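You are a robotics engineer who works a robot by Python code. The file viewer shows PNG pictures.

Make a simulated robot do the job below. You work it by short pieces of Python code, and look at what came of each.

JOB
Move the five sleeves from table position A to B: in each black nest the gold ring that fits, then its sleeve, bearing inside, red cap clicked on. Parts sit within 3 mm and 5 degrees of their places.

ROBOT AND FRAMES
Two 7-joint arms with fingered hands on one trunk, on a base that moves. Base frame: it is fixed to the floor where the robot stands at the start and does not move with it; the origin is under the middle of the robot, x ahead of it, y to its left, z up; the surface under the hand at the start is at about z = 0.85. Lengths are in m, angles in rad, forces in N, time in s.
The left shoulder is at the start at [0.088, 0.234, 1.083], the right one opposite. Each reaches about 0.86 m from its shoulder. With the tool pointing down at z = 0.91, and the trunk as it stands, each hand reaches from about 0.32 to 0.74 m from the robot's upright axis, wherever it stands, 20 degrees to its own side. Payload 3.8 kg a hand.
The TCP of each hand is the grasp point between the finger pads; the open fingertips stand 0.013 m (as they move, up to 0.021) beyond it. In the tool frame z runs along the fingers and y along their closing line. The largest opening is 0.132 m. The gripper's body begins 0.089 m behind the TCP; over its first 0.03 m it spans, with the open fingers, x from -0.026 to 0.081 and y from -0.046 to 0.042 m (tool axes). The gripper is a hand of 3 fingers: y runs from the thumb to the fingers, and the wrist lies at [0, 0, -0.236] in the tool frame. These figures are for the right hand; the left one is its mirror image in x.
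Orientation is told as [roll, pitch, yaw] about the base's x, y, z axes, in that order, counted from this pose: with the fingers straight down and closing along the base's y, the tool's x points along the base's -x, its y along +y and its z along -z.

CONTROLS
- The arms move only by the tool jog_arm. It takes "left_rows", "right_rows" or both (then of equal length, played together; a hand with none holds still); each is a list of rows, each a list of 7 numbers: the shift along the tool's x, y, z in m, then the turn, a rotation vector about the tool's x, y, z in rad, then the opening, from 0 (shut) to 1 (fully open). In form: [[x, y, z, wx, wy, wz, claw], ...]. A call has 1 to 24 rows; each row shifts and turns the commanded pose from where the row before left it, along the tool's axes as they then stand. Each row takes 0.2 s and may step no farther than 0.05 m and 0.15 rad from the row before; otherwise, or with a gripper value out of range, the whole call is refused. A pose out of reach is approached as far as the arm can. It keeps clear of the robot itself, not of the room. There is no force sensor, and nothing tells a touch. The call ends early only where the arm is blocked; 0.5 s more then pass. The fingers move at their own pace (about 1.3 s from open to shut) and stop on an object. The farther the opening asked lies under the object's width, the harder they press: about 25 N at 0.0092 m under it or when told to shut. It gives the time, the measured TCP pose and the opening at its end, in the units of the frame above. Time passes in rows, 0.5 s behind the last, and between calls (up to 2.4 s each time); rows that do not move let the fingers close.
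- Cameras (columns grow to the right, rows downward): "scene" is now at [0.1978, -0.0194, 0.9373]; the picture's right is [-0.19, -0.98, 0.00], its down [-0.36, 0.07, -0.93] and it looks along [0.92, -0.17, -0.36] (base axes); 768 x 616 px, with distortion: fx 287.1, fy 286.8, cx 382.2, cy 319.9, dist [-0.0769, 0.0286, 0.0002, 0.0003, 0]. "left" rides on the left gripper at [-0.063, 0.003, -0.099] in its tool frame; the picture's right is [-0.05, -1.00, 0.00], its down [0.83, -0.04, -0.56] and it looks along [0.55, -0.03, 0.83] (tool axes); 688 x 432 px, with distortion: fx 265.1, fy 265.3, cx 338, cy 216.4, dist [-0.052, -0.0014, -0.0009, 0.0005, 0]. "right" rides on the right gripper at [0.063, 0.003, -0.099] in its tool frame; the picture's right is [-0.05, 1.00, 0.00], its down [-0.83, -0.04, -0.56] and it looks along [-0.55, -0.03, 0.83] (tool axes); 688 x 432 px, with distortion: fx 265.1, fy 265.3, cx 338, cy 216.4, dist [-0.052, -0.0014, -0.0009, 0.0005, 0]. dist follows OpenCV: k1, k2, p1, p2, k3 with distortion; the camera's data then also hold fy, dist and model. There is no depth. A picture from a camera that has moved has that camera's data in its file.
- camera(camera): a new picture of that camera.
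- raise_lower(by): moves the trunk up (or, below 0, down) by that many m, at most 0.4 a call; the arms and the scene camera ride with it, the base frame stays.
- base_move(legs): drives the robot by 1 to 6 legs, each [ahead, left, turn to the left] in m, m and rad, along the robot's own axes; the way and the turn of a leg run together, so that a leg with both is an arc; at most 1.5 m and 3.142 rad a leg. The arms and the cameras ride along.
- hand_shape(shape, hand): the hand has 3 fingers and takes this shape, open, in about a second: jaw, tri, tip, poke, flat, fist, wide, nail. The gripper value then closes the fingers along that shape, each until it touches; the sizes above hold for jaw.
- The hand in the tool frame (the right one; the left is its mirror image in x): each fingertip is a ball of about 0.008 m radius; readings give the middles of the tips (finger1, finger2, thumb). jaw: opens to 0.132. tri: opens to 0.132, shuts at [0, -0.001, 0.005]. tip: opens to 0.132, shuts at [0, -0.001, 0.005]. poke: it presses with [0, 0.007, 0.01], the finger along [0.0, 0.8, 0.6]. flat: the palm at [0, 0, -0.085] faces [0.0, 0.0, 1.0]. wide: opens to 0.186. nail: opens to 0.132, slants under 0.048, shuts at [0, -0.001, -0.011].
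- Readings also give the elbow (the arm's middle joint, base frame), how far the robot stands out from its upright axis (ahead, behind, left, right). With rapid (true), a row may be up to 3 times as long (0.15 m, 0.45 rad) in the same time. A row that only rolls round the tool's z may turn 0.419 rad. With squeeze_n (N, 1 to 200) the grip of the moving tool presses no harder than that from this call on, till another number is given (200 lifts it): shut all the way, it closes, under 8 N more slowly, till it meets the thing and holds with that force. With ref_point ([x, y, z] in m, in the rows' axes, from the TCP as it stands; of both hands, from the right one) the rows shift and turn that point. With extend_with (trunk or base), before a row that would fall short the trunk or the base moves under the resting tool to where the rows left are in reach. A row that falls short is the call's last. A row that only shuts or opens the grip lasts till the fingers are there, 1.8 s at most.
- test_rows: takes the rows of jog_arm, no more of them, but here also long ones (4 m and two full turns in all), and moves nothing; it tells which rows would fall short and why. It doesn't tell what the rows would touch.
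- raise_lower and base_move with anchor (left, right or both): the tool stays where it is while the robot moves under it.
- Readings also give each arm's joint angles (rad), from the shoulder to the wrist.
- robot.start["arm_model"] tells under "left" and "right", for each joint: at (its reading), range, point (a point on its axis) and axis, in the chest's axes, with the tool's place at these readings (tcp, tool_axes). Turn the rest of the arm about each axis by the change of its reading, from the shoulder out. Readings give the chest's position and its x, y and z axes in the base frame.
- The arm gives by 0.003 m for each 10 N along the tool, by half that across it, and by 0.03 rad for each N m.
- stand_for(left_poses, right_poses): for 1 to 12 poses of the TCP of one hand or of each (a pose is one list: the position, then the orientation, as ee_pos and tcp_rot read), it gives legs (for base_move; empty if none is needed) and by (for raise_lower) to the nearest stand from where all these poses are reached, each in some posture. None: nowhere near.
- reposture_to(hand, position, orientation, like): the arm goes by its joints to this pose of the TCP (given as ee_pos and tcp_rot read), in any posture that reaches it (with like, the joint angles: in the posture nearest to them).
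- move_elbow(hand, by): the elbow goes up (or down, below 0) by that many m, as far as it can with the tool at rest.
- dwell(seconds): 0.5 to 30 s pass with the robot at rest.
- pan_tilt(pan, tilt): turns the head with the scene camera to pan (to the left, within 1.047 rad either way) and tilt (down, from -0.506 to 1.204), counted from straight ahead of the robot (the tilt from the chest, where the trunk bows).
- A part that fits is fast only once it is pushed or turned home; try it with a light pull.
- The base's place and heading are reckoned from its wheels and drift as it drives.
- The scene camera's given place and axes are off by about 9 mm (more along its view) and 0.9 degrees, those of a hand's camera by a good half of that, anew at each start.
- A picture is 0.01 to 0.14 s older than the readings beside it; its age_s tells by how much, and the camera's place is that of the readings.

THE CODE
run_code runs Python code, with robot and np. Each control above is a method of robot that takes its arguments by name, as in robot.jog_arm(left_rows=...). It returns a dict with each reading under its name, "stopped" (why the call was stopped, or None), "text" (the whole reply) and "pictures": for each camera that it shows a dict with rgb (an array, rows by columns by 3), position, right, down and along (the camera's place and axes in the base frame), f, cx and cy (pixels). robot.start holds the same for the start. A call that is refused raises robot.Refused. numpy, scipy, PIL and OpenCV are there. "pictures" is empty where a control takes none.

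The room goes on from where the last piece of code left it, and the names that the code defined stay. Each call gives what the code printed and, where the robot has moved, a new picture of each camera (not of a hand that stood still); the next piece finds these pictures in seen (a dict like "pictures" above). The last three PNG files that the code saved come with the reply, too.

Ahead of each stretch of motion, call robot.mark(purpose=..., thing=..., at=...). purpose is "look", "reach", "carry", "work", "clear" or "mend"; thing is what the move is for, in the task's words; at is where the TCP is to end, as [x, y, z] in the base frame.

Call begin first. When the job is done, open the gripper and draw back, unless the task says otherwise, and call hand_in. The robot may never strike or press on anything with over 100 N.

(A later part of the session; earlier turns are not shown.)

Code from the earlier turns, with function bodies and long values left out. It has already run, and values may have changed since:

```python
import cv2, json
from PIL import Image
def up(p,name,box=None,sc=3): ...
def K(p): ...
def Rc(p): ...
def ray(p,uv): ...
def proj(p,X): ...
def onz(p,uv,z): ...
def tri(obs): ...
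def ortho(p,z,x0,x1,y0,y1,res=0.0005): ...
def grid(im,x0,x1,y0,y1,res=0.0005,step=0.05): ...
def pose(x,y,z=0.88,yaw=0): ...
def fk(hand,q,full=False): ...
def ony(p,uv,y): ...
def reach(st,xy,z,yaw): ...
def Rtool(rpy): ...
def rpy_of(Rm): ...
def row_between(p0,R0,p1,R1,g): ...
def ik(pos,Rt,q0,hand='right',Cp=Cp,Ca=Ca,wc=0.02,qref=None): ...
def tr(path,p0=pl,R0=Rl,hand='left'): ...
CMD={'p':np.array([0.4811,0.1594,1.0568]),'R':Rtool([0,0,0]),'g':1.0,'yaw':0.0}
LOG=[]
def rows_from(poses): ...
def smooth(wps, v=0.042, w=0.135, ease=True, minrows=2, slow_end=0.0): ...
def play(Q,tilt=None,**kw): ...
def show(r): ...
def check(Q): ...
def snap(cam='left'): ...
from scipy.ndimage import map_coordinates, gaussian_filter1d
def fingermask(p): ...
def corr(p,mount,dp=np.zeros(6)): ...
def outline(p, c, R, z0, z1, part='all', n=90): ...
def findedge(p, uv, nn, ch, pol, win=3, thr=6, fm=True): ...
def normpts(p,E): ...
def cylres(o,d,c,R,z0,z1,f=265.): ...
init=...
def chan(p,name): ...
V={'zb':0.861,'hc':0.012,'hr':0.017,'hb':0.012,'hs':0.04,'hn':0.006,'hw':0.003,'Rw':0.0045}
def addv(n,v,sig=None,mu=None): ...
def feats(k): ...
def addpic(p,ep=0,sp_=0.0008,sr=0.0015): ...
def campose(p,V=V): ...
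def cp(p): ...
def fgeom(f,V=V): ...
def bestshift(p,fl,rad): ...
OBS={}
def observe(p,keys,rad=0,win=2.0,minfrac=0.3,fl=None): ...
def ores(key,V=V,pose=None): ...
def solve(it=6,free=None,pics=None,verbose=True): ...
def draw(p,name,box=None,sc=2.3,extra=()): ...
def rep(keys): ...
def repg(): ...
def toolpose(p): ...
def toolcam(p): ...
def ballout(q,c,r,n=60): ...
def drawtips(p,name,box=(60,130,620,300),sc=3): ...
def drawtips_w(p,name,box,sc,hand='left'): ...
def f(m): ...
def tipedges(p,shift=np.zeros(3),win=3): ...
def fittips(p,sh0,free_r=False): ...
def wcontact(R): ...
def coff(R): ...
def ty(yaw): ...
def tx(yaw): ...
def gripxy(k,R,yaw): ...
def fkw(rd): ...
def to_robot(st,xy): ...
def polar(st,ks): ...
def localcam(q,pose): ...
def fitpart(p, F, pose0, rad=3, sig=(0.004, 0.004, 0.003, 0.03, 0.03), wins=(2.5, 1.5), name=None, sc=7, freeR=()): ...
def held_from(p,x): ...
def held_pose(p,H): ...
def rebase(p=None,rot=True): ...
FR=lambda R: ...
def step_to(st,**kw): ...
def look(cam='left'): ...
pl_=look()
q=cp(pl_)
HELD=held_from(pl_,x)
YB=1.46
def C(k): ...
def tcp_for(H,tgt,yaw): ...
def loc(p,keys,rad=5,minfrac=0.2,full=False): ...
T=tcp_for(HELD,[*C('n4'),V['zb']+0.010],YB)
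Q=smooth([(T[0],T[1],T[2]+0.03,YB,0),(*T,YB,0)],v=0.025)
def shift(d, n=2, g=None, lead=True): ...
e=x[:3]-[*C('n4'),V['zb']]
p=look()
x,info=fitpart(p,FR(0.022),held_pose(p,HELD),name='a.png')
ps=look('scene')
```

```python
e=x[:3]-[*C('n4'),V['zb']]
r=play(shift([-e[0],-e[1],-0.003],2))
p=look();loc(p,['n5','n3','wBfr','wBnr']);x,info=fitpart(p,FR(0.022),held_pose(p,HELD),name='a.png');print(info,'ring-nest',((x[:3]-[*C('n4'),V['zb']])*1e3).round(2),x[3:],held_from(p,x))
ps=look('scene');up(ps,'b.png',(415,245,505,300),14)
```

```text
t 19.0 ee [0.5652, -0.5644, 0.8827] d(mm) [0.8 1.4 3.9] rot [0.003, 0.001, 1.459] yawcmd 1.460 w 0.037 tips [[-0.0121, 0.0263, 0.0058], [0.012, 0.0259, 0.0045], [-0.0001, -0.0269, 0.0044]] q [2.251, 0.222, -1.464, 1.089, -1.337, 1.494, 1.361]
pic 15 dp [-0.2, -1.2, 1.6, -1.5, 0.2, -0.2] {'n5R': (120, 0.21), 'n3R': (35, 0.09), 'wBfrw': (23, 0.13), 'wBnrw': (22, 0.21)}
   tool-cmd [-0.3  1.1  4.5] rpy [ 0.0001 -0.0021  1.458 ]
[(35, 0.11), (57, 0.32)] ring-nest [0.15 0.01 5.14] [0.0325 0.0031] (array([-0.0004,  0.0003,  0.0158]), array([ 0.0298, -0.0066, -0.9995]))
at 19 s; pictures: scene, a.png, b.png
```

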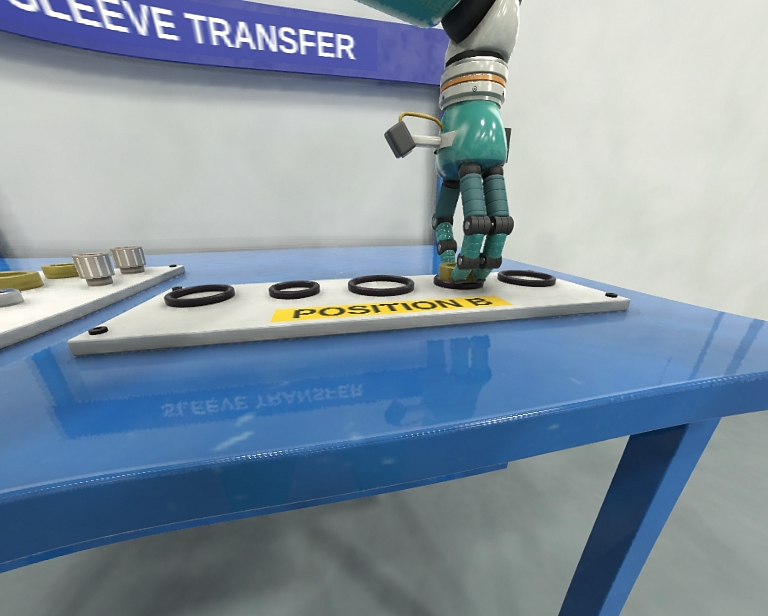

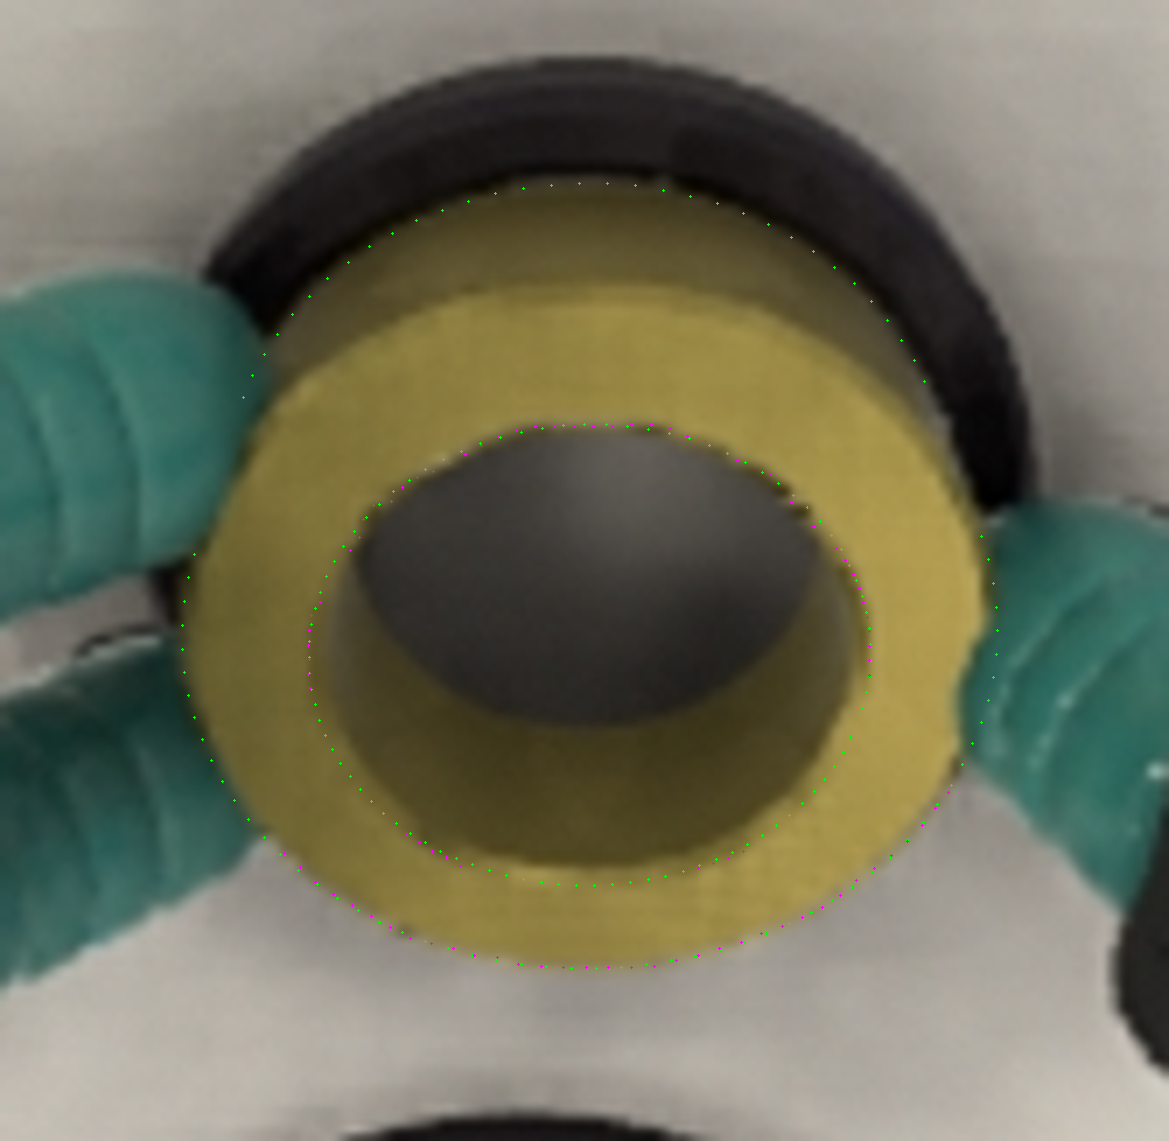

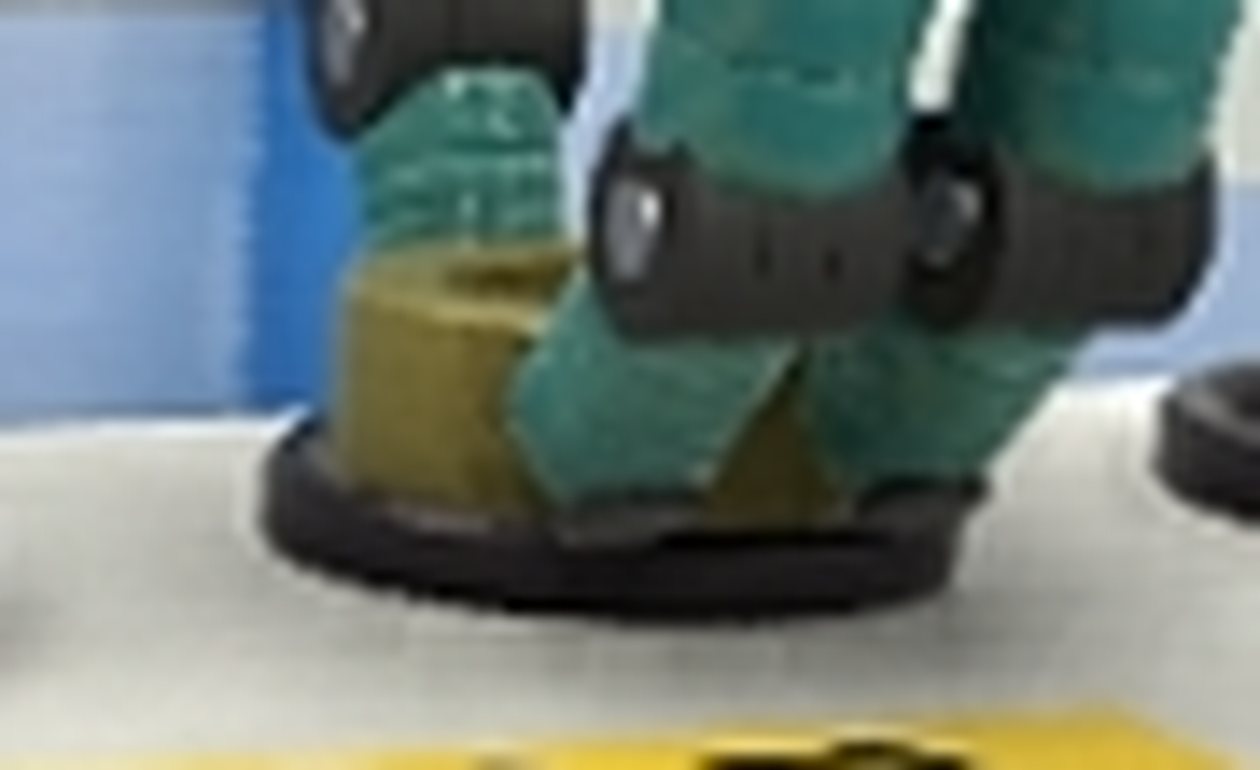

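```python
robot.mark(purpose='clear',thing='gold ring',at=[0.565,-0.564,0.91])
P=CMD['p']+[0,0,0.0042];go=(0.044+0.012)/0.132
r=play(np.array([[*P,YB,0],[*P,YB,go]]))
p=look();loc(p,['n5','n3','wBfr','wBnr']);x,info=fitpart(p,FR(0.022),[*C('n4'),V['zb']+0.001,0,0],name='a.png');print(info,'ring-nest',((x[:3]-[*C('n4'),V['zb']])*1e3).round(2),x[3:],held_from(p,x))
ps=look('scene');up(ps,'b.png',(415,245,505,300),14)
```

```text
t 20.3 ee [0.5656, -0.565, 0.883] d(mm) [1.2 0.8 0. ] rot [-0.001, -0.002, 1.459] yawcmd 1.460 w 0.0558 tips [[-0.0113, 0.0363, 0.005], [0.0117, 0.0353, 0.0053], [0.0001, -0.0374, 0.0038]] q [2.255, 0.22, -1.464, 1.087, -1.34, 1.492, 1.363]
pic 17 dp [0.3, -1.3, 0.4, 0.7, -1.5, 0.0] {'n5R': (120, 0.3), 'n3R': (33, 0.11), 'wBfrw': (23, 0.15), 'wBnrw': (23, 0.19)}
   tool-cmd [ 0.4 -0.1  0.1] rpy [-0.0029 -0.0017  1.4585]
[(64, 0.27), (64, 0.27)] ring-nest [-0.36 -0.03 -0.17] [0.0332 0.0013] (array([-0.0015,  0.0017,  0.0209]), array([ 0.0311, -0.0079, -0.9995]))
at 20 s; pictures: scene, left, a.png, b.png
```

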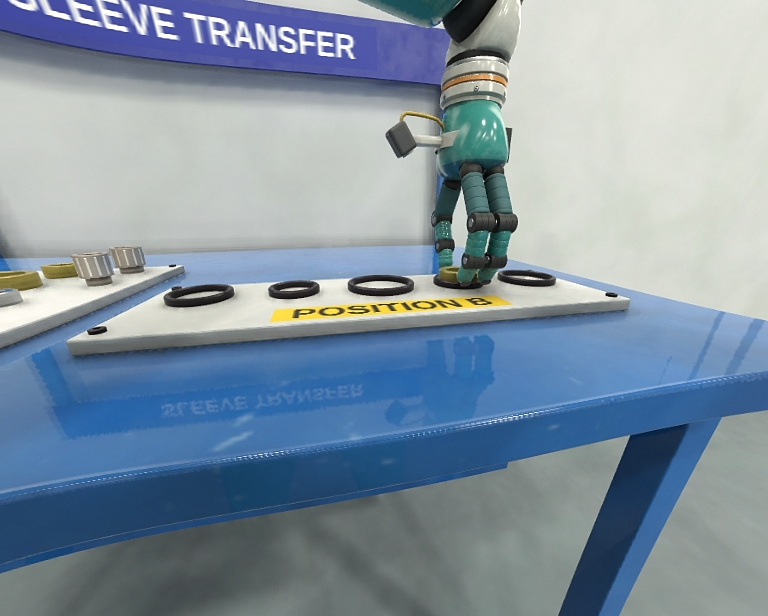

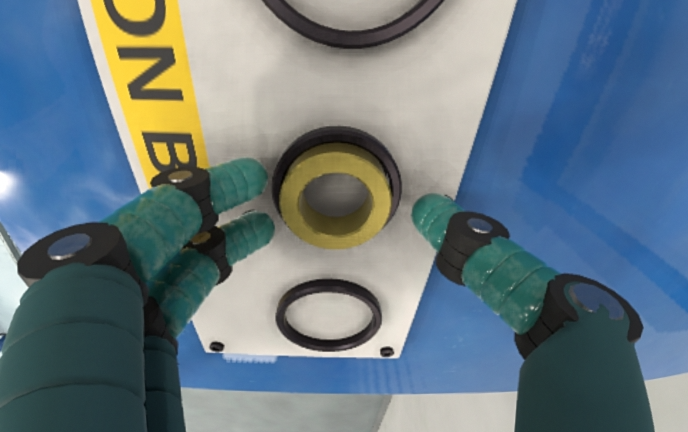

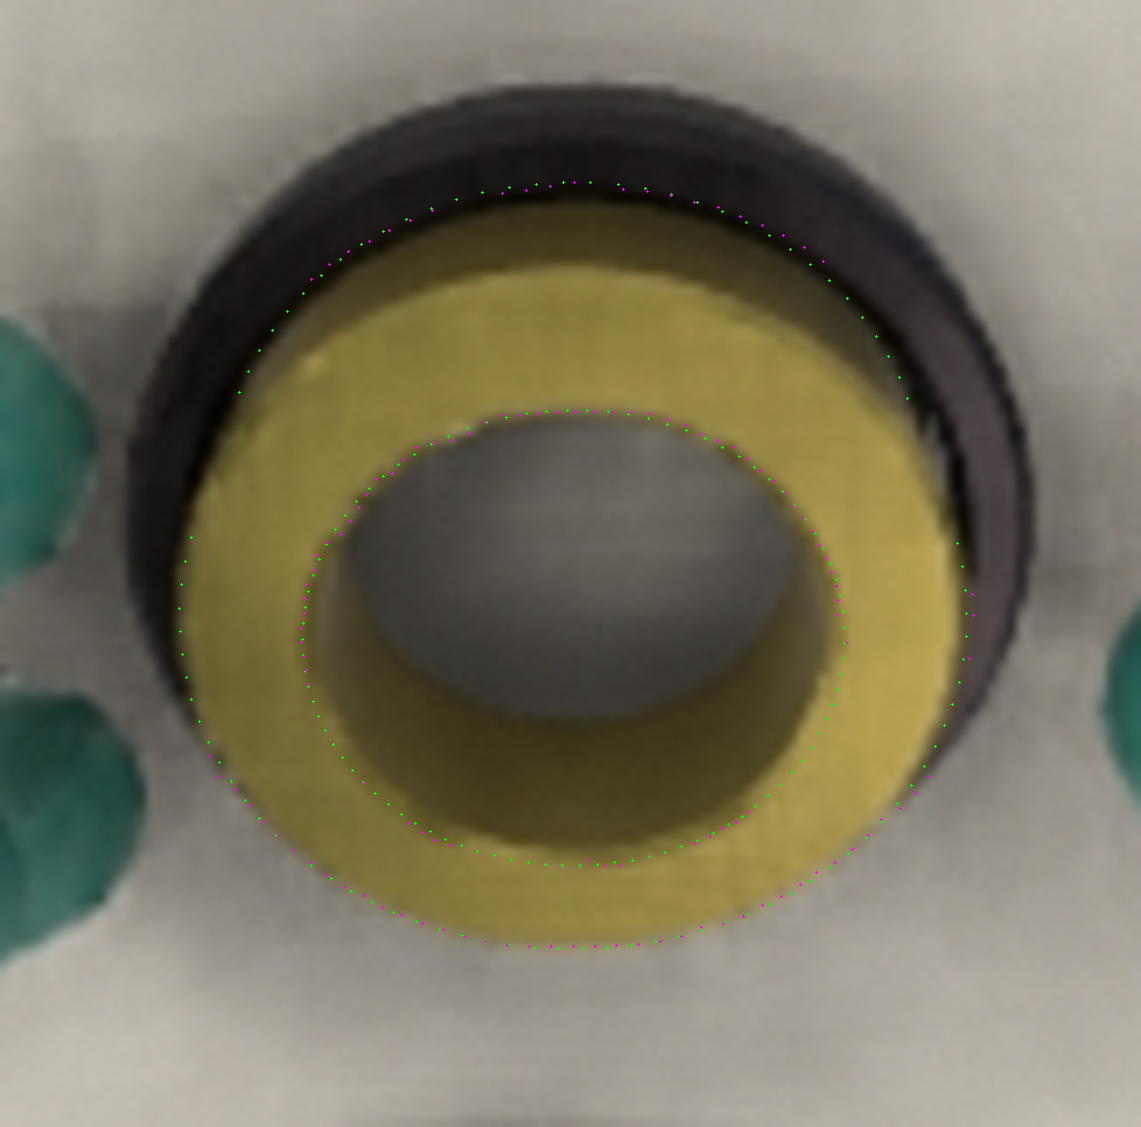

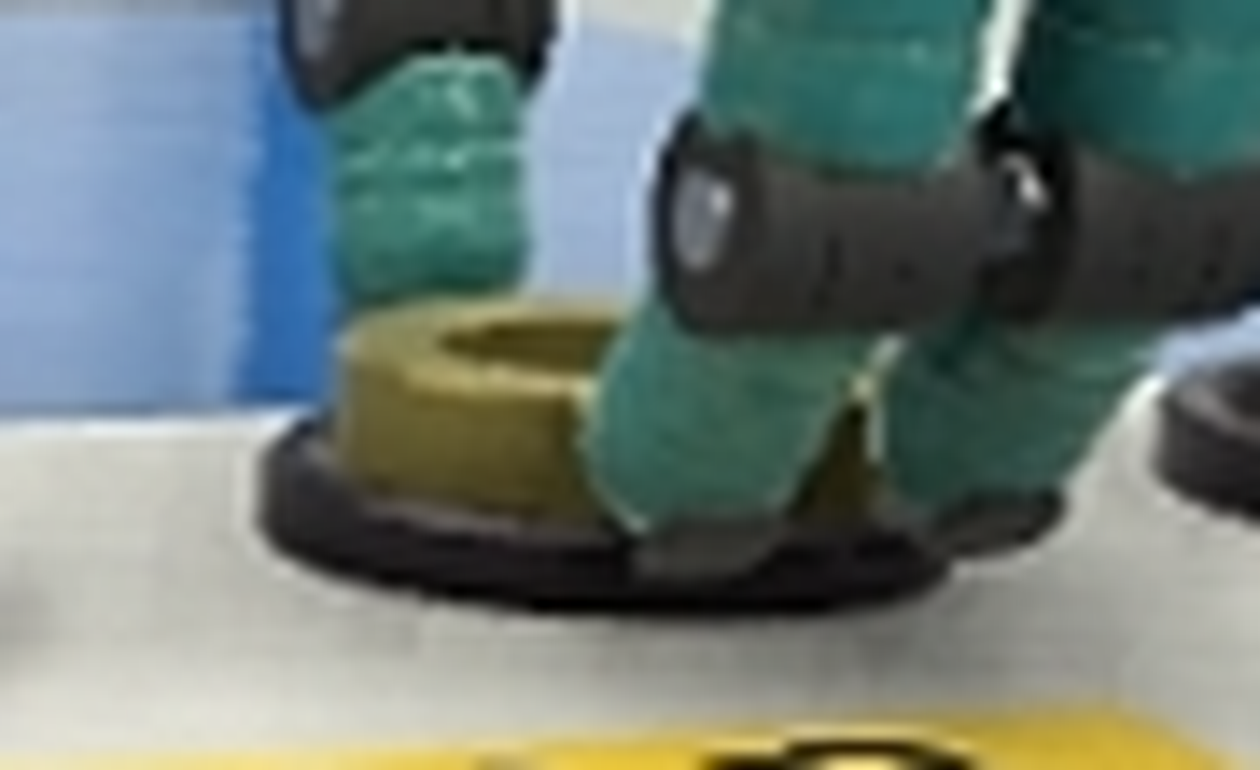

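```python
GONE={'r5'}
def fingermask(p):
    if '_fm' not in p:
        a=np.asarray(p['rgb']).astype(float);R,G,B=a[...,0],a[...,1],a[...,2]
        m=((G-R>12)&(G-B>-14)).astype(np.uint8);m=cv2.morphologyEx(m,cv2.MORPH_OPEN,np.ones((3,3),np.uint8))
        p['_fm']=cv2.dilate(m,np.ones((7,7),np.uint8))
        k=cv2.getStructuringElement(cv2.MORPH_ELLIPSE,(31,31))
        p['_fm2']=cv2.dilate(m,k) if p.get('cam')!='scene' else p['_fm']
    return p['_fm'] if p.get('_occ') is None else p['_occ']
def occlude(p,cyls=(),wide=True):
    p['_occ']=None;fingermask(p);m=(p['_fm2'] if wide else p['_fm']).copy();q=cp(p)
    for c,R,z0,z1 in cyls:
        uv=np.vstack([outline(q,c,R,z0,z1)[0],outline(q,c,R,z1,z0)[0]]);uv=uv[np.abs(uv).max(1)<3000]
        if len(uv)>5: cv2.fillConvexPoly(m,cv2.convexHull(uv.round().astype(np.int32)),1)
    p['_occ']=m
def visible(p,maxd=0.38):
    q=cp(p);out=[]
    for k in init:
        if k in GONE: continue
        X=[*C(k),V['zb']+0.008];u=proj(q,X)[0]
        if 0<u[0]<688 and -15<u[1]<425 and np.linalg.norm(X-q['position'])<maxd and fingermask(p)[int(np.clip(u[1],0,431)),int(u[0])]==0: out.append(k)
    return out
SIZE=dict(r4=1,r5=2,r2=3,r1=4,r3=5,s4=1,s5=2,s2=3,s3=4,s1=5,b5=1,b1=2,b4=3,b2=4,b3=5,c1=1,c5=2,c4=3,c3=4,c2=5,n2=1,n4=2,n1=3,n5=4,n3=5)
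def RAD(k): return {'r':0.017,'s':0.0125,'b':0.0075,'c':0.0158}[k[0]]+0.0025*SIZE[k]
HT={'r':0.015,'s':0.035,'b':0.0115,'c':0.0115}
def clearance(k,yaw,ztip,margin=0.007):
    rho=RAD(k)+margin+0.008;best=(9,None)
    for sg,xs in((1,(-0.012,0.012)),(-1,(0,))):
        for dy,dz,rr in((0,0,0.009),(0.01,0.008,0.011),(0.02,0.02,0.013),(0.024,0.035,0.013)):
            for xo in xs:
                P=C(k)+ty(yaw)*sg*(rho+dy)+tx(yaw)*xo
                for o in SIZE:
                    if o==k or o in GONE or o[0]=='n': continue
                    d=np.hypot(max(0,np.linalg.norm(P-C(o))-RAD(o)),max(0,ztip+dz-HT[o[0]]))-rr
                    if d<best[0]: best=(round(float(d),4),o)
    return best
def travel(T,yaw,g,up0=0.03,down=0.035,zs=0.945,g0=None,v=0.044):
    c=CMD['p'];T=np.array(T);d=T[:2]-c[:2];L=np.linalg.norm(d);u=d/L;a=min(0.05,L/3);y0=CMD['yaw'];g0=CMD['g'] if g0 is None else g0
    w=[(c[0],c[1],c[2]+up0,y0,g0),(*(c[:2]+u*a),max(zs,c[2]+up0+0.004),y0+(yaw-y0)*a/L,g0+(g-g0)*0.4),(*(T[:2]-u*a),max(zs,T[2]+down+0.004),yaw-(yaw-y0)*a/L,g),(T[0],T[1],T[2]+down,yaw,g),(*T,yaw,g)]
    return smooth(w,v=v)
ZT={'r':0.0135,'s':0.028,'b':0.0108,'c':0.0108}
def approach(k,yaw,zs=0.945,up0=0.03,extra=0.0,margin=0.007):
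    T=np.array([*gripxy(k,RAD(k),yaw),V['zb']+ZT[k[0]]+0.0047+extra]);print('clearance',clearance(k,yaw,ZT[k[0]],margin))
    Q=travel(T,yaw,(2*RAD(k)+2*margin)/0.132,zs=zs,up0=up0);bad=check(Q);print(len(Q),'rows',bad);assert bad is None
    robot.mark(purpose='reach',thing={'r':'gold ring','s':'sleeve','b':'bearing','c':'red cap'}[k[0]],at=[round(float(v),3) for v in T])
    r=play(Q);p=look();occlude(p);loc(p,visible(p));p['_occ']=None
    t,Rt=toolpose(p);print('part in tool',(Rt.T@(np.array([*C(k),V['zb']])-t)*1e3).round(1));return p
rebase(p)
p=approach('s5',YB);draw(p,'a.png');up(p,'b.png',(260,110,420,280),7)
```

```text
clearance (0.0045, 's4')
14 rows None
t 23.5 ee [0.7859, -0.1646, 0.8903] d(mm) [-0.8  1.8 -4.7] rot [0.001, 0.003, 1.456] yawcmd 1.460 w 0.05 tips [[-0.012, 0.0329, 0.0047], [0.0118, 0.0325, 0.0048], [-0.0001, -0.0341, 0.004]] q [2.016, 1.019, -1.449, 1.072, -1.388, 1.548, 0.522]
pic 19 dp [1.4, -2.7, -1.3, -2.7, -2.5, 0.1] {'s5R': (79, 0.35), 'wAfrw': (28, 0.26)}
   tool-cmd [ 1.2 -0.6 -5.8] rpy [-0.0034  0.0035  1.4578]
part in tool [-0.6  2.3 26.8]
at 24 s; pictures: scene, left, a.png, b.png
```

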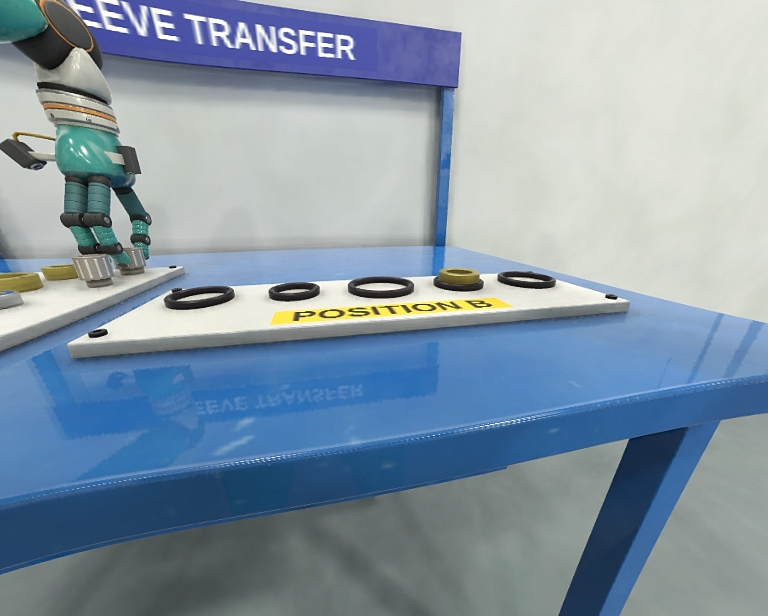

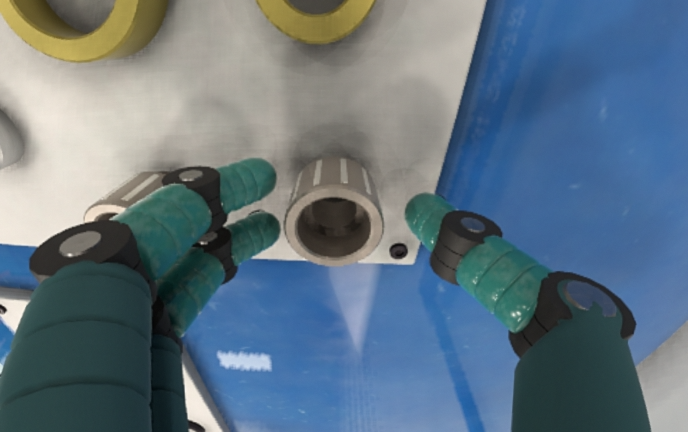

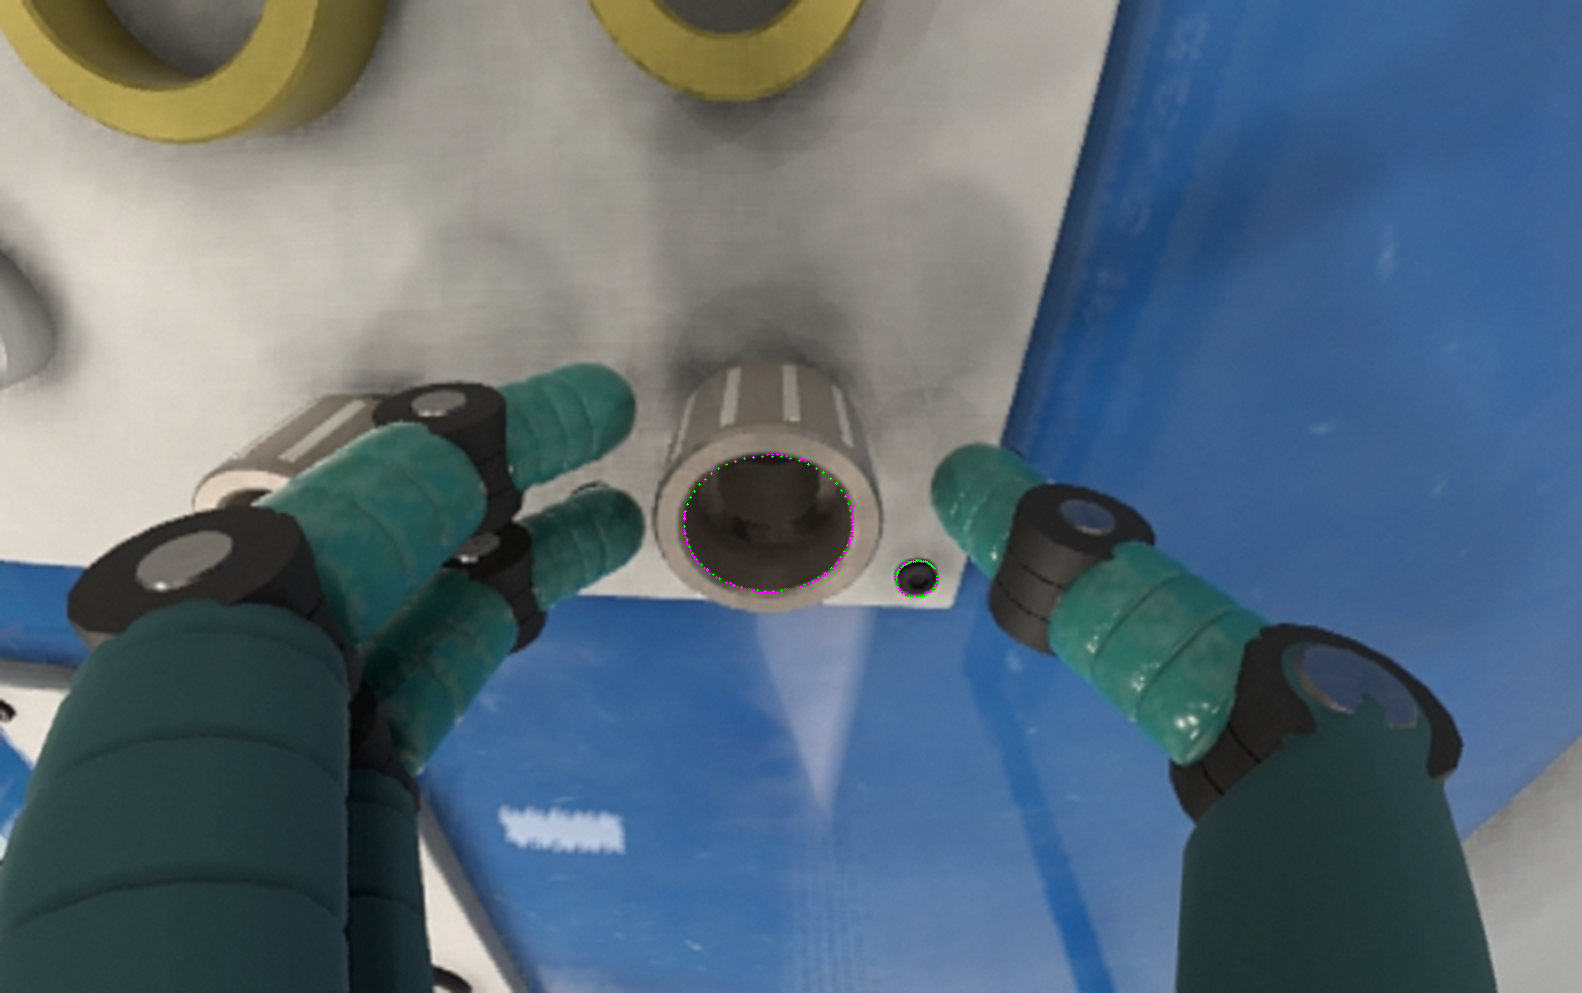

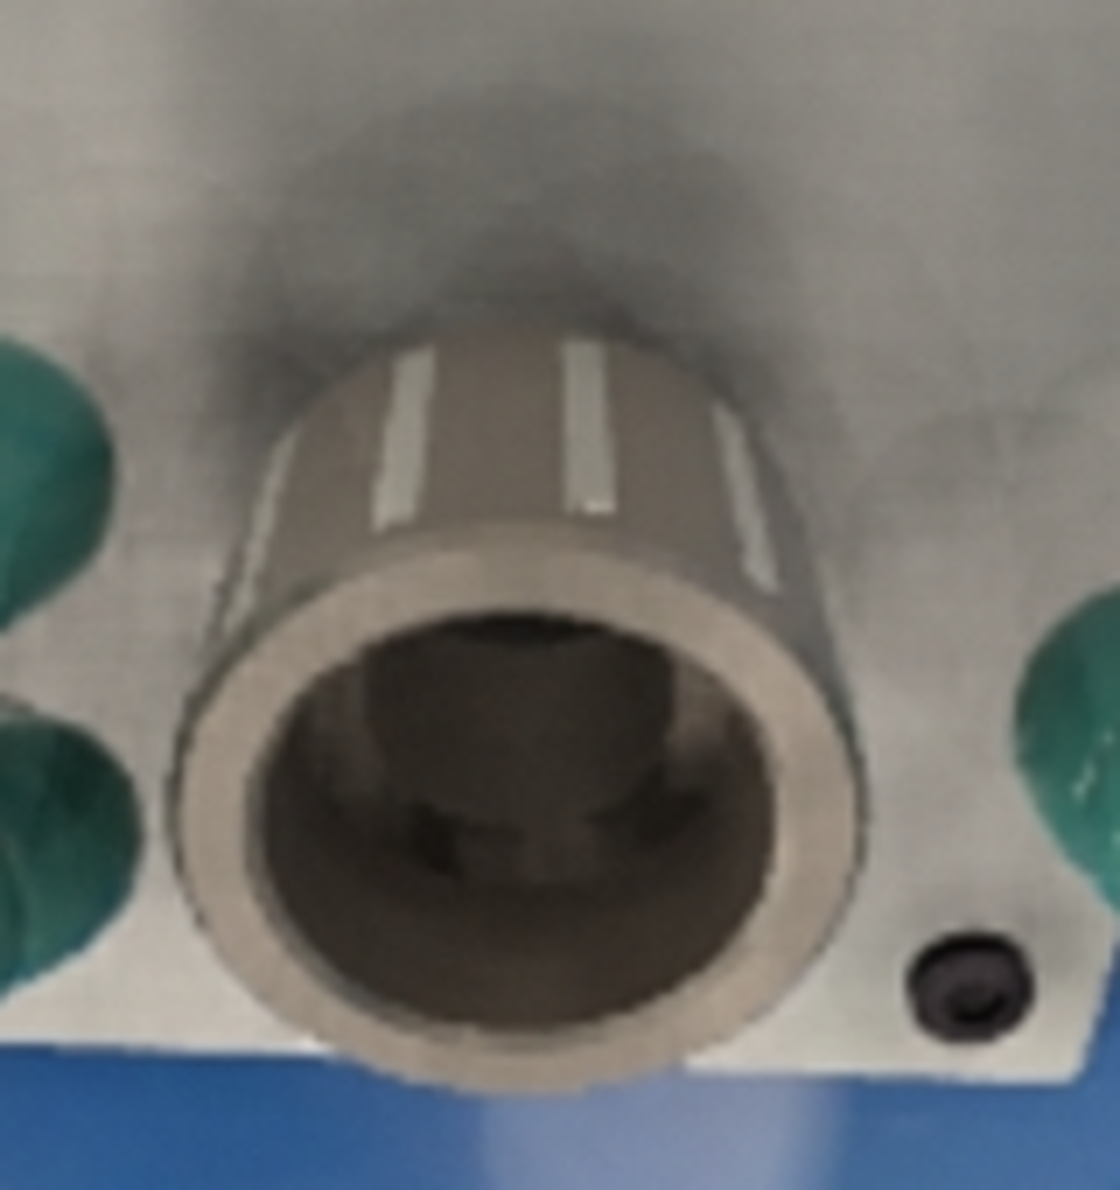

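```python
for c,rd in LOG:
    f_,Rf=fkw(rd);print(rd['time'],'cmd',c['p'].round(4),'read-cmd',((np.array(rd['left_ee_pos'])-c['p'])*1e3).round(1),'fk-read',((f_-rd['left_ee_pos'])*1e3).round(1),rd['left_tcp_rot'],rd['chest position'],rd['chest axes'][0],rd['chest axes'][1],rd['trunk travel left (down, up)'])
p2=look();occlude(p2);loc(p2,['s5','wAfr','r4','r3']);print(p2['position']-p['position'])
ps=look('scene');loc(ps,['n1','n2','n3','n5','wBnl','wBnr'])
```

```text
3.0 cmd [0.62 0.15 1.03] read-cmd [2.4 0.9 1.6] fk-read [-0.1 -0.9 -1.1] [0.003, 0.002, 1.497] [0.042, -0.0002, 1.0739] [0.8923, 0.0, -0.4515] [0.0, 1.0, 0.0] [-0.375, 0.107]
4.4 cmd [0.6631 0.1311 0.915 ] read-cmd [ 0.3  0.5 -0.7] fk-read [ 0.9 -1.3  1.4] [0.003, 0.002, 1.495] [0.042, -0.0002, 1.0739] [0.8923, 0.0, -0.4514] [0.0, 1.0, 0.0] [-0.375, 0.107]
5.9 cmd [0.6635 0.1321 0.8787] read-cmd [-0.9 -2.6 -1.7] fk-read [1.5 0.3 1.4] [0.003, 0.002, 1.495] [0.042, -0.0001, 1.0739] [0.8923, 0.0, -0.4515] [0.0, 1.0, -0.0001] [-0.375, 0.107]
7.6 cmd [0.6645 0.1349 0.8787] read-cmd [ 0.4 -2.1 -1.7] fk-read [ 0.1 -0.5  0.8] [0.003, 0.002, 1.495] [0.042, -0.0002, 1.0739] [0.8923, 0.0, -0.4515] [0.0, 1.0, 0.0] [-0.375, 0.107]
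12.6 cmd [ 0.479 -0.157  0.965] read-cmd [2.8 2.3 0.9] fk-read [-0.6 -0.9  0.9] [0.0, 0.0, 1.614] [0.0415, -0.0004, 1.0751] [0.8928, 0.0, -0.4504] [0.0, 1.0, -0.0001] [-0.375, 0.107]
17.7 cmd [ 0.5642 -0.5645  0.8886] read-cmd [-0.1  2.1 -0.2] fk-read [-1.6 -0.5 -1. ] [-0.003, -0.002, 1.46] [0.1474, -0.3421, 1.0739] [0.8839, -0.1262, -0.4504] [0.1413, 0.99, 0.0] [-0.375, 0.107]
18.5 cmd [ 0.5649 -0.5654  0.8818] read-cmd [0.7 1.3 1.3] fk-read [-1.4  1.  -0.5] [-0.003, -0.002, 1.46] [0.1471, -0.3419, 1.074] [0.8841, -0.1262, -0.45] [0.1413, 0.99, -0.0002] [-0.375, 0.107]
19.0 cmd [ 0.5644 -0.5658  0.8788] read-cmd [0.8 1.4 3.9] fk-read [-0.7  0.4 -1. ] [0.003, 0.001, 1.459] [0.1478, -0.3422, 1.0741] [0.8842, -0.1263, -0.4498] [0.1412, 0.99, -0.0003] [-0.375, 0.107]
20.3 cmd [ 0.5644 -0.5658  0.883 ] read-cmd [1.2 0.8 0. ] fk-read [-0.1 -0.9 -0.1] [-0.001, -0.002, 1.459] [0.1482, -0.3426, 1.074] [0.8839, -0.1262, -0.4503] [0.1413, 0.99, 0.0] [-0.375, 0.107]
23.5 cmd [ 0.7867 -0.1664  0.895 ] read-cmd [-0.8  1.8 -4.7] fk-read [1.2 0.3 0.2] [0.001, 0.003, 1.456] [0.1479, -0.3414, 1.0757] [0.8853, -0.1264, -0.4475] [0.1413, 0.99, 0.0] [-0.375, 0.107]
pic 20 dp [1.4, -0.9, 0.7, -2.5, -1.6, -2.6] {'s5R': (59, 0.3), 'wAfrw': (28, 0.33), 'r3R': (44, 0.19)}
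   tool-cmd [ 0.9  1.3 -3.8] rpy [-0.0025  0.0034  1.455 ]
[0. 0. 0.]
pic 21 dp [0.5, -0.2, 0.2, -0.1, 0.9, 0.2] {'n1R': (101, 0.21), 'n2R': (90, 0.16), 'n3R': (120, 0.11), 'n5R': (92, 0.09), 'wBnlw': (18, 0.29), 'wBnrw': (16, 0.19)}
   tool-cmd [-380.7 -252.7    4.3] rpy [ 2.9098 -1.3465  3.0505]
at 24 s; pictures: none, as the robot has not moved
```

```python
def chan(p,name):
    key='_'+name
    if key not in p:
        a=np.asarray(p['rgb']).astype(float);R,G,B=a[...,0],a[...,1],a[...,2]
        p[key]={'red':lambda:255-(G+B)/2,'redc':lambda:R-(G+B)/2,'gold':lambda:255-B,'goldc':lambda:(R+G)/2-B,'blue':lambda:B-R,'dark':lambda:255-(R+G+B)/3,'lum':lambda:(R+G+B)/3,'R':lambda:R,
                'tan':lambda:cv2.GaussianBlur(600*(R-G)/(R+G+B+30),(0,0),0.8)*3,'nR':lambda:255-R}[name]()
    return p[key]
def outline(p,c,R,z0,z1,part='all',n=90):
    th=np.linspace(0,2*np.pi,n,endpoint=False);nr=np.c_[np.cos(th),np.sin(th)]
    P=np.array(c)+R*nr;v=p['position'][:2]-P;face=(v*nr).sum(1)/np.linalg.norm(v,axis=1)
    z=np.where(face>0,z0,z1);X=np.c_[P,z];T=np.c_[-nr[:,1],nr[:,0],0*th];N=np.c_[nr,0*th]
    keep={'all':np.ones(n,bool),'near':face>0.1,'far':face<-0.1,'low':face>0,'side':np.zeros(n,bool)}[part];X,T,N=X[keep],T[keep],N[keep]
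    w=p['position'][:2]-np.array(c);D=np.linalg.norm(w)
    if abs(z1-z0)>0.009 and D>R*1.05 and part in('all','low','side'):
        a0=np.arctan2(w[1],w[0]);da=np.arccos(R/D);m=max(3,int(abs(z1-z0)/(2*np.pi*R/n)*0.6))
        for a in(a0-da,a0+da):
            e=np.array([np.cos(a),np.sin(a)]);zz=np.linspace(z0,z1,m+2)[1:-1]
            X=np.vstack([X,np.c_[np.tile(c+R*e,(m,1)),zz]]);T=np.vstack([T,np.tile([0,0,1.],(m,1))]);N=np.vstack([N,np.tile([*e,0],(m,1))])
    if len(X)==0: return np.zeros((0,2)),np.zeros((0,2))
    uv=proj(p,X);tg=proj(p,X+1e-4*T)-uv;out=proj(p,X+1e-4*N)-uv
    nn=np.c_[tg[:,1],-tg[:,0]];nn/=np.linalg.norm(nn,axis=1,keepdims=True)+1e-12;nn*=np.sign((nn*out).sum(1))[:,None]
    return uv,nn
def findedge(p,uv,nn,ch,pol,win=3,thr=6,fm=True):
    # pol +1: the channel is higher inside; 0: either way
    I=chan(p,ch);t=np.arange(-win-2,win+2.01,0.25)
    H,W=I.shape;ok=(uv[:,0]>2)&(uv[:,0]<W-3)&(uv[:,1]>2)&(uv[:,1]<H-3)
    uv,nn=uv[ok],nn[ok]
    if len(uv)==0: return np.zeros((0,2))
    S_=uv[:,None]+t[None,:,None]*nn[:,None]
    prof=map_coordinates(I,[S_[...,1],S_[...,0]],order=1,mode='nearest')
    g=gaussian_filter1d(prof,2.4,axis=1,order=1)*4;g=-pol*g if pol else np.abs(g)
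    g[:,:8]=-99;g[:,-8:]=-99;k=g.argmax(1);i=np.arange(len(k))
    good=(g[i,k]>thr)&(k>8)&(k<len(t)-9)
    a,b,c=g[i,np.clip(k-1,0,None)],g[i,k],g[i,np.clip(k+1,None,len(t)-1)]
    off=t[k]+0.25*np.clip(0.5*(a-c)/(a-2*b+c-1e-9),-1,1)
    E=uv+off[:,None]*nn
    if fm:
        m=fingermask(p);good&=m[np.clip(E[:,1].round().astype(int),0,H-1),np.clip(E[:,0].round().astype(int),0,W-1)]==0
    return E[good]
p2['_occ']=None
solve(3);repg();rep(['s5','s4','s2','s3','s1'])
FS=lambda R:[(R-0.0044,0.0348,0.0348,'dark',1,'all'),(R-0.0006,0.0348,0.0348,'lum',1,'near'),(R,0.0085,0.034,'tan',1,'low'),(R,0.034,0.034,'lum',0,'far')]
x,info=fitpart(p2,FS(0.0175),[*C('s5'),V['zb'],0,0],sig=(.004,.004,.0003,.001,.001),freeR=(0,1,2,3),name='a.png');print(x*1e3,info)
Image.fromarray(np.clip(chan(p2,'tan')*2+60,0,255).astype(np.uint8)).crop((260,130,420,280)).resize((960,900)).save('b.png')
```

```text
median |res| per picture {0: 0.12, 1: 0.13, 2: 0.16, 3: 0.12, 4: 0.13, 5: 0.14, 6: 0.16, 7: 0.16, 8: 0.16, 9: 0.12, 10: 0.13, 11: 0.12, 12: 0.16, 13: 0.12, 15: 0.13, 17: 0.19, 19: 0.17, 20: 0.17, 21: 0.12}
zb=862.0(0.7) hc=11.4(0.1) hr=15.0(0.1) hb=11.5(0.1) hs=34.9(0.1) hn=6.1(0.1) hw=2.3(0.0) Rw=4.7(0.0)
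left [np.float64(-1.7), np.float64(-2.7), np.float64(17.4), np.float64(5.9), np.float64(10.2), np.float64(-2.7)] [np.float64(0.4), np.float64(0.5), np.float64(0.6), np.float64(0.7), np.float64(1.1), np.float64(1.3)]
right [np.float64(2.4), np.float64(0.7), np.float64(8.4), np.float64(-4.9), np.float64(8.5), np.float64(1.2)] [np.float64(1.0), np.float64(1.0), np.float64(1.0), np.float64(1.5), np.float64(1.6), np.float64(1.7)]
scene [np.float64(4.7), np.float64(4.2), np.float64(-6.3), np.float64(12.0), np.float64(-8.8), np.float64(-1.7)] [np.float64(0.8), np.float64(0.8), np.float64(0.8), np.float64(0.9), np.float64(1.6), np.float64(0.9)]
s5 x=784.5(0.6) y=-164.8(0.7) R=13.1(0.1)
s4 x=705.1(0.7) y=-163.9(0.7) R=10.1(0.1)
s2 x=493.7(0.8) y=-47.6(0.8) R=15.8(0.1)
s3 x=600.3(0.8) y=52.5(0.8) R=18.2(0.1)
s1 x=519.8(0.8) y=23.3(0.8) R=21.0(0.1)
[ 784.3591 -164.7009  861.9809   -0.2933   -0.0352   13.3721   16.9644   17.6782   18.6172] [(86, 0.21), (34, 0.24), (9, 0.18), (43, 0.39)]
at 24 s; pictures: a.png, b.png
```

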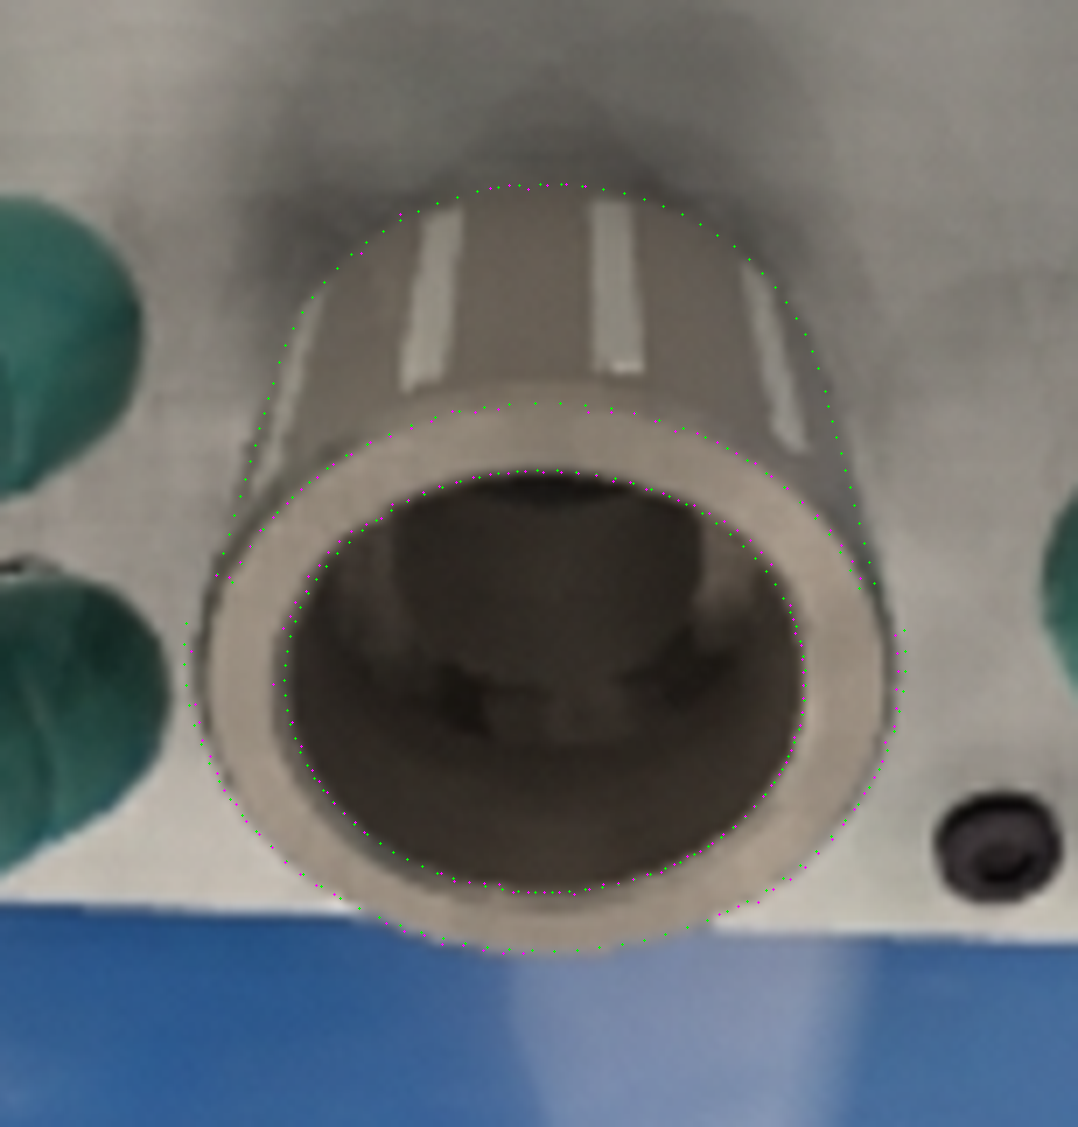

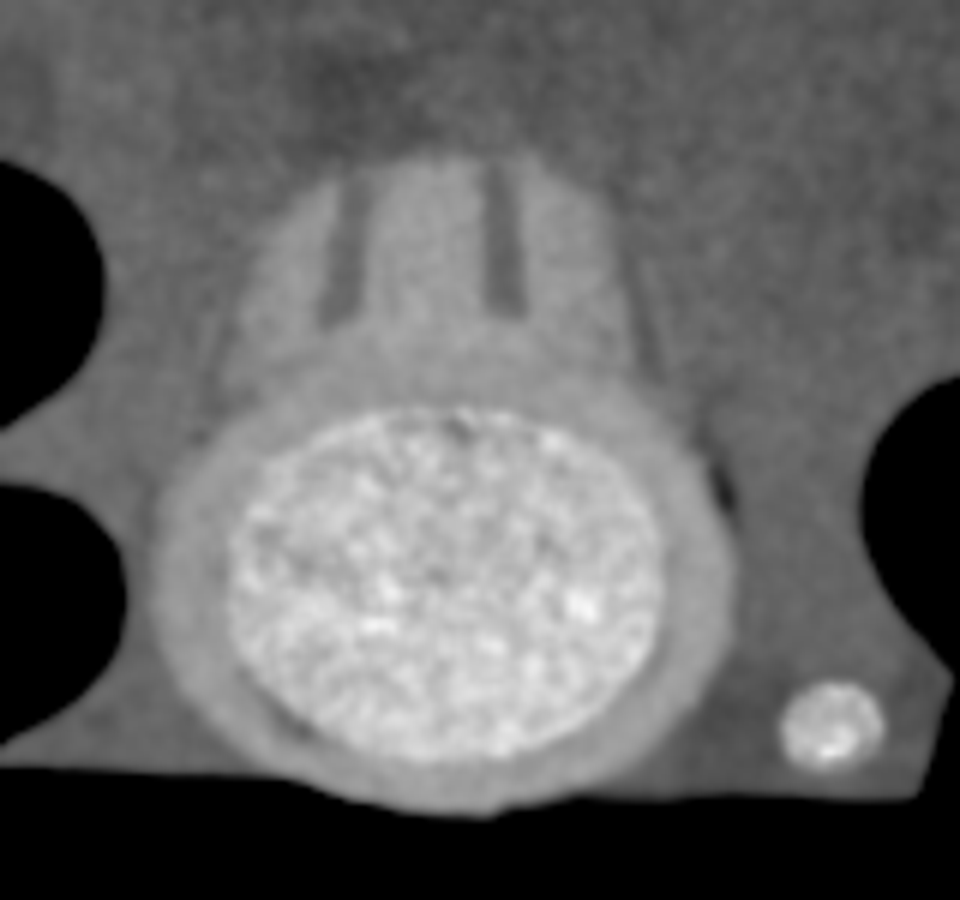

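```python
_ch=chan
def chan(p,name):
    if name=='tan2':
        if '_tan2' not in p: p['_tan2']=_ch(p,'tan')*2.2
        return p['_tan2']
    return _ch(p,name)
def RAD(k): return {'r':0.017,'s':0.0128,'b':0.0075,'c':0.0158}[k[0]]+0.0025*SIZE[k]
FS=lambda R:[(R-0.0044,0.0348,0.0348,'dark',1,'all'),(R-0.0008,0.0348,0.0348,'lum',1,'near'),(R,0.0085,0.034,'tan2',1,'low')]
x0,info=fitpart(p2,FS(0.0178),[*C('s5'),V['zb'],0,0]);print('upright reference',x0*1e3,info)
def close_on(k,p,pos=None,dz=None,sq=12):
    t,Rt=toolpose(p);pos=np.array([*C(k),V['zb']]) if pos is None else pos;R=RAD(k)
    want=np.array([*(pos[:2]-ty(CMD['yaw'])*(coff(R)-0.0005)),pos[2]+ZT[k[0]]+0.0047]);d=want-t
    if dz is not None: d[2]=dz
    print('correction',(d*1e3).round(1))
    n=1 if abs(d[2])<0.006 else 2
    Q=shift(d,n);Q[:,4]=np.linspace(CMD['g'],(2*R+0.009)/0.132,n+1)[1:]
    Q=np.vstack([Q,[*Q[-1][:4],0.0]]);r=play(Q,squeeze_n=sq);print('expected width %.4f'%(wcontact(R)-0.0045))
    GONE.add(k);p=look();return p
p=close_on('s5',p2,dz=0.003)
occlude(p);loc(p,['wAfr','r4','r3']);p['_occ']=None
x,info=fitpart(p,FS(0.0178),[*C('s5'),V['zb'],0,0],name='a.png');print(x*1e3,info);HELD=held_from(p,x);print(HELD)
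```

```text
upright reference [ 784.2815 -164.5286  861.907     5.5434    2.5537] [(89, 0.24), (34, 0.22), (27, 0.53)]
correction [-1.1 -1.   3. ]
t 25.4 ee [0.7864, -0.1661, 0.8938] d(mm) [ 0.8  1.3 -4.2] rot [0.0, 0.003, 1.458] yawcmd 1.460 w 0.0301 tips [[-0.0118, 0.0222, 0.0046], [0.0118, 0.0235, 0.0043], [-0.0005, -0.0218, 0.0036]] q [2.021, 1.019, -1.447, 1.075, -1.388, 1.553, 0.525]
expected width 0.0281
pic 22 dp [1.0, 0.6, -0.2, -0.2, 0.2, 1.6] {'r4R': (52, 0.27), 'r3R': (46, 0.2)}
   tool-cmd [ 0.7  2.5 -3.9] rpy [0.0004 0.0002 1.4588]
[ 785.1799 -164.2192  863.0469   10.0857    0.5651] [(83, 0.23), (32, 0.17), (19, 0.66)]
(array([-0.0005,  0.0012,  0.0311]), array([ 0.0102, -0.0013, -0.9999]))
at 25 s; pictures: scene, left, a.png
```

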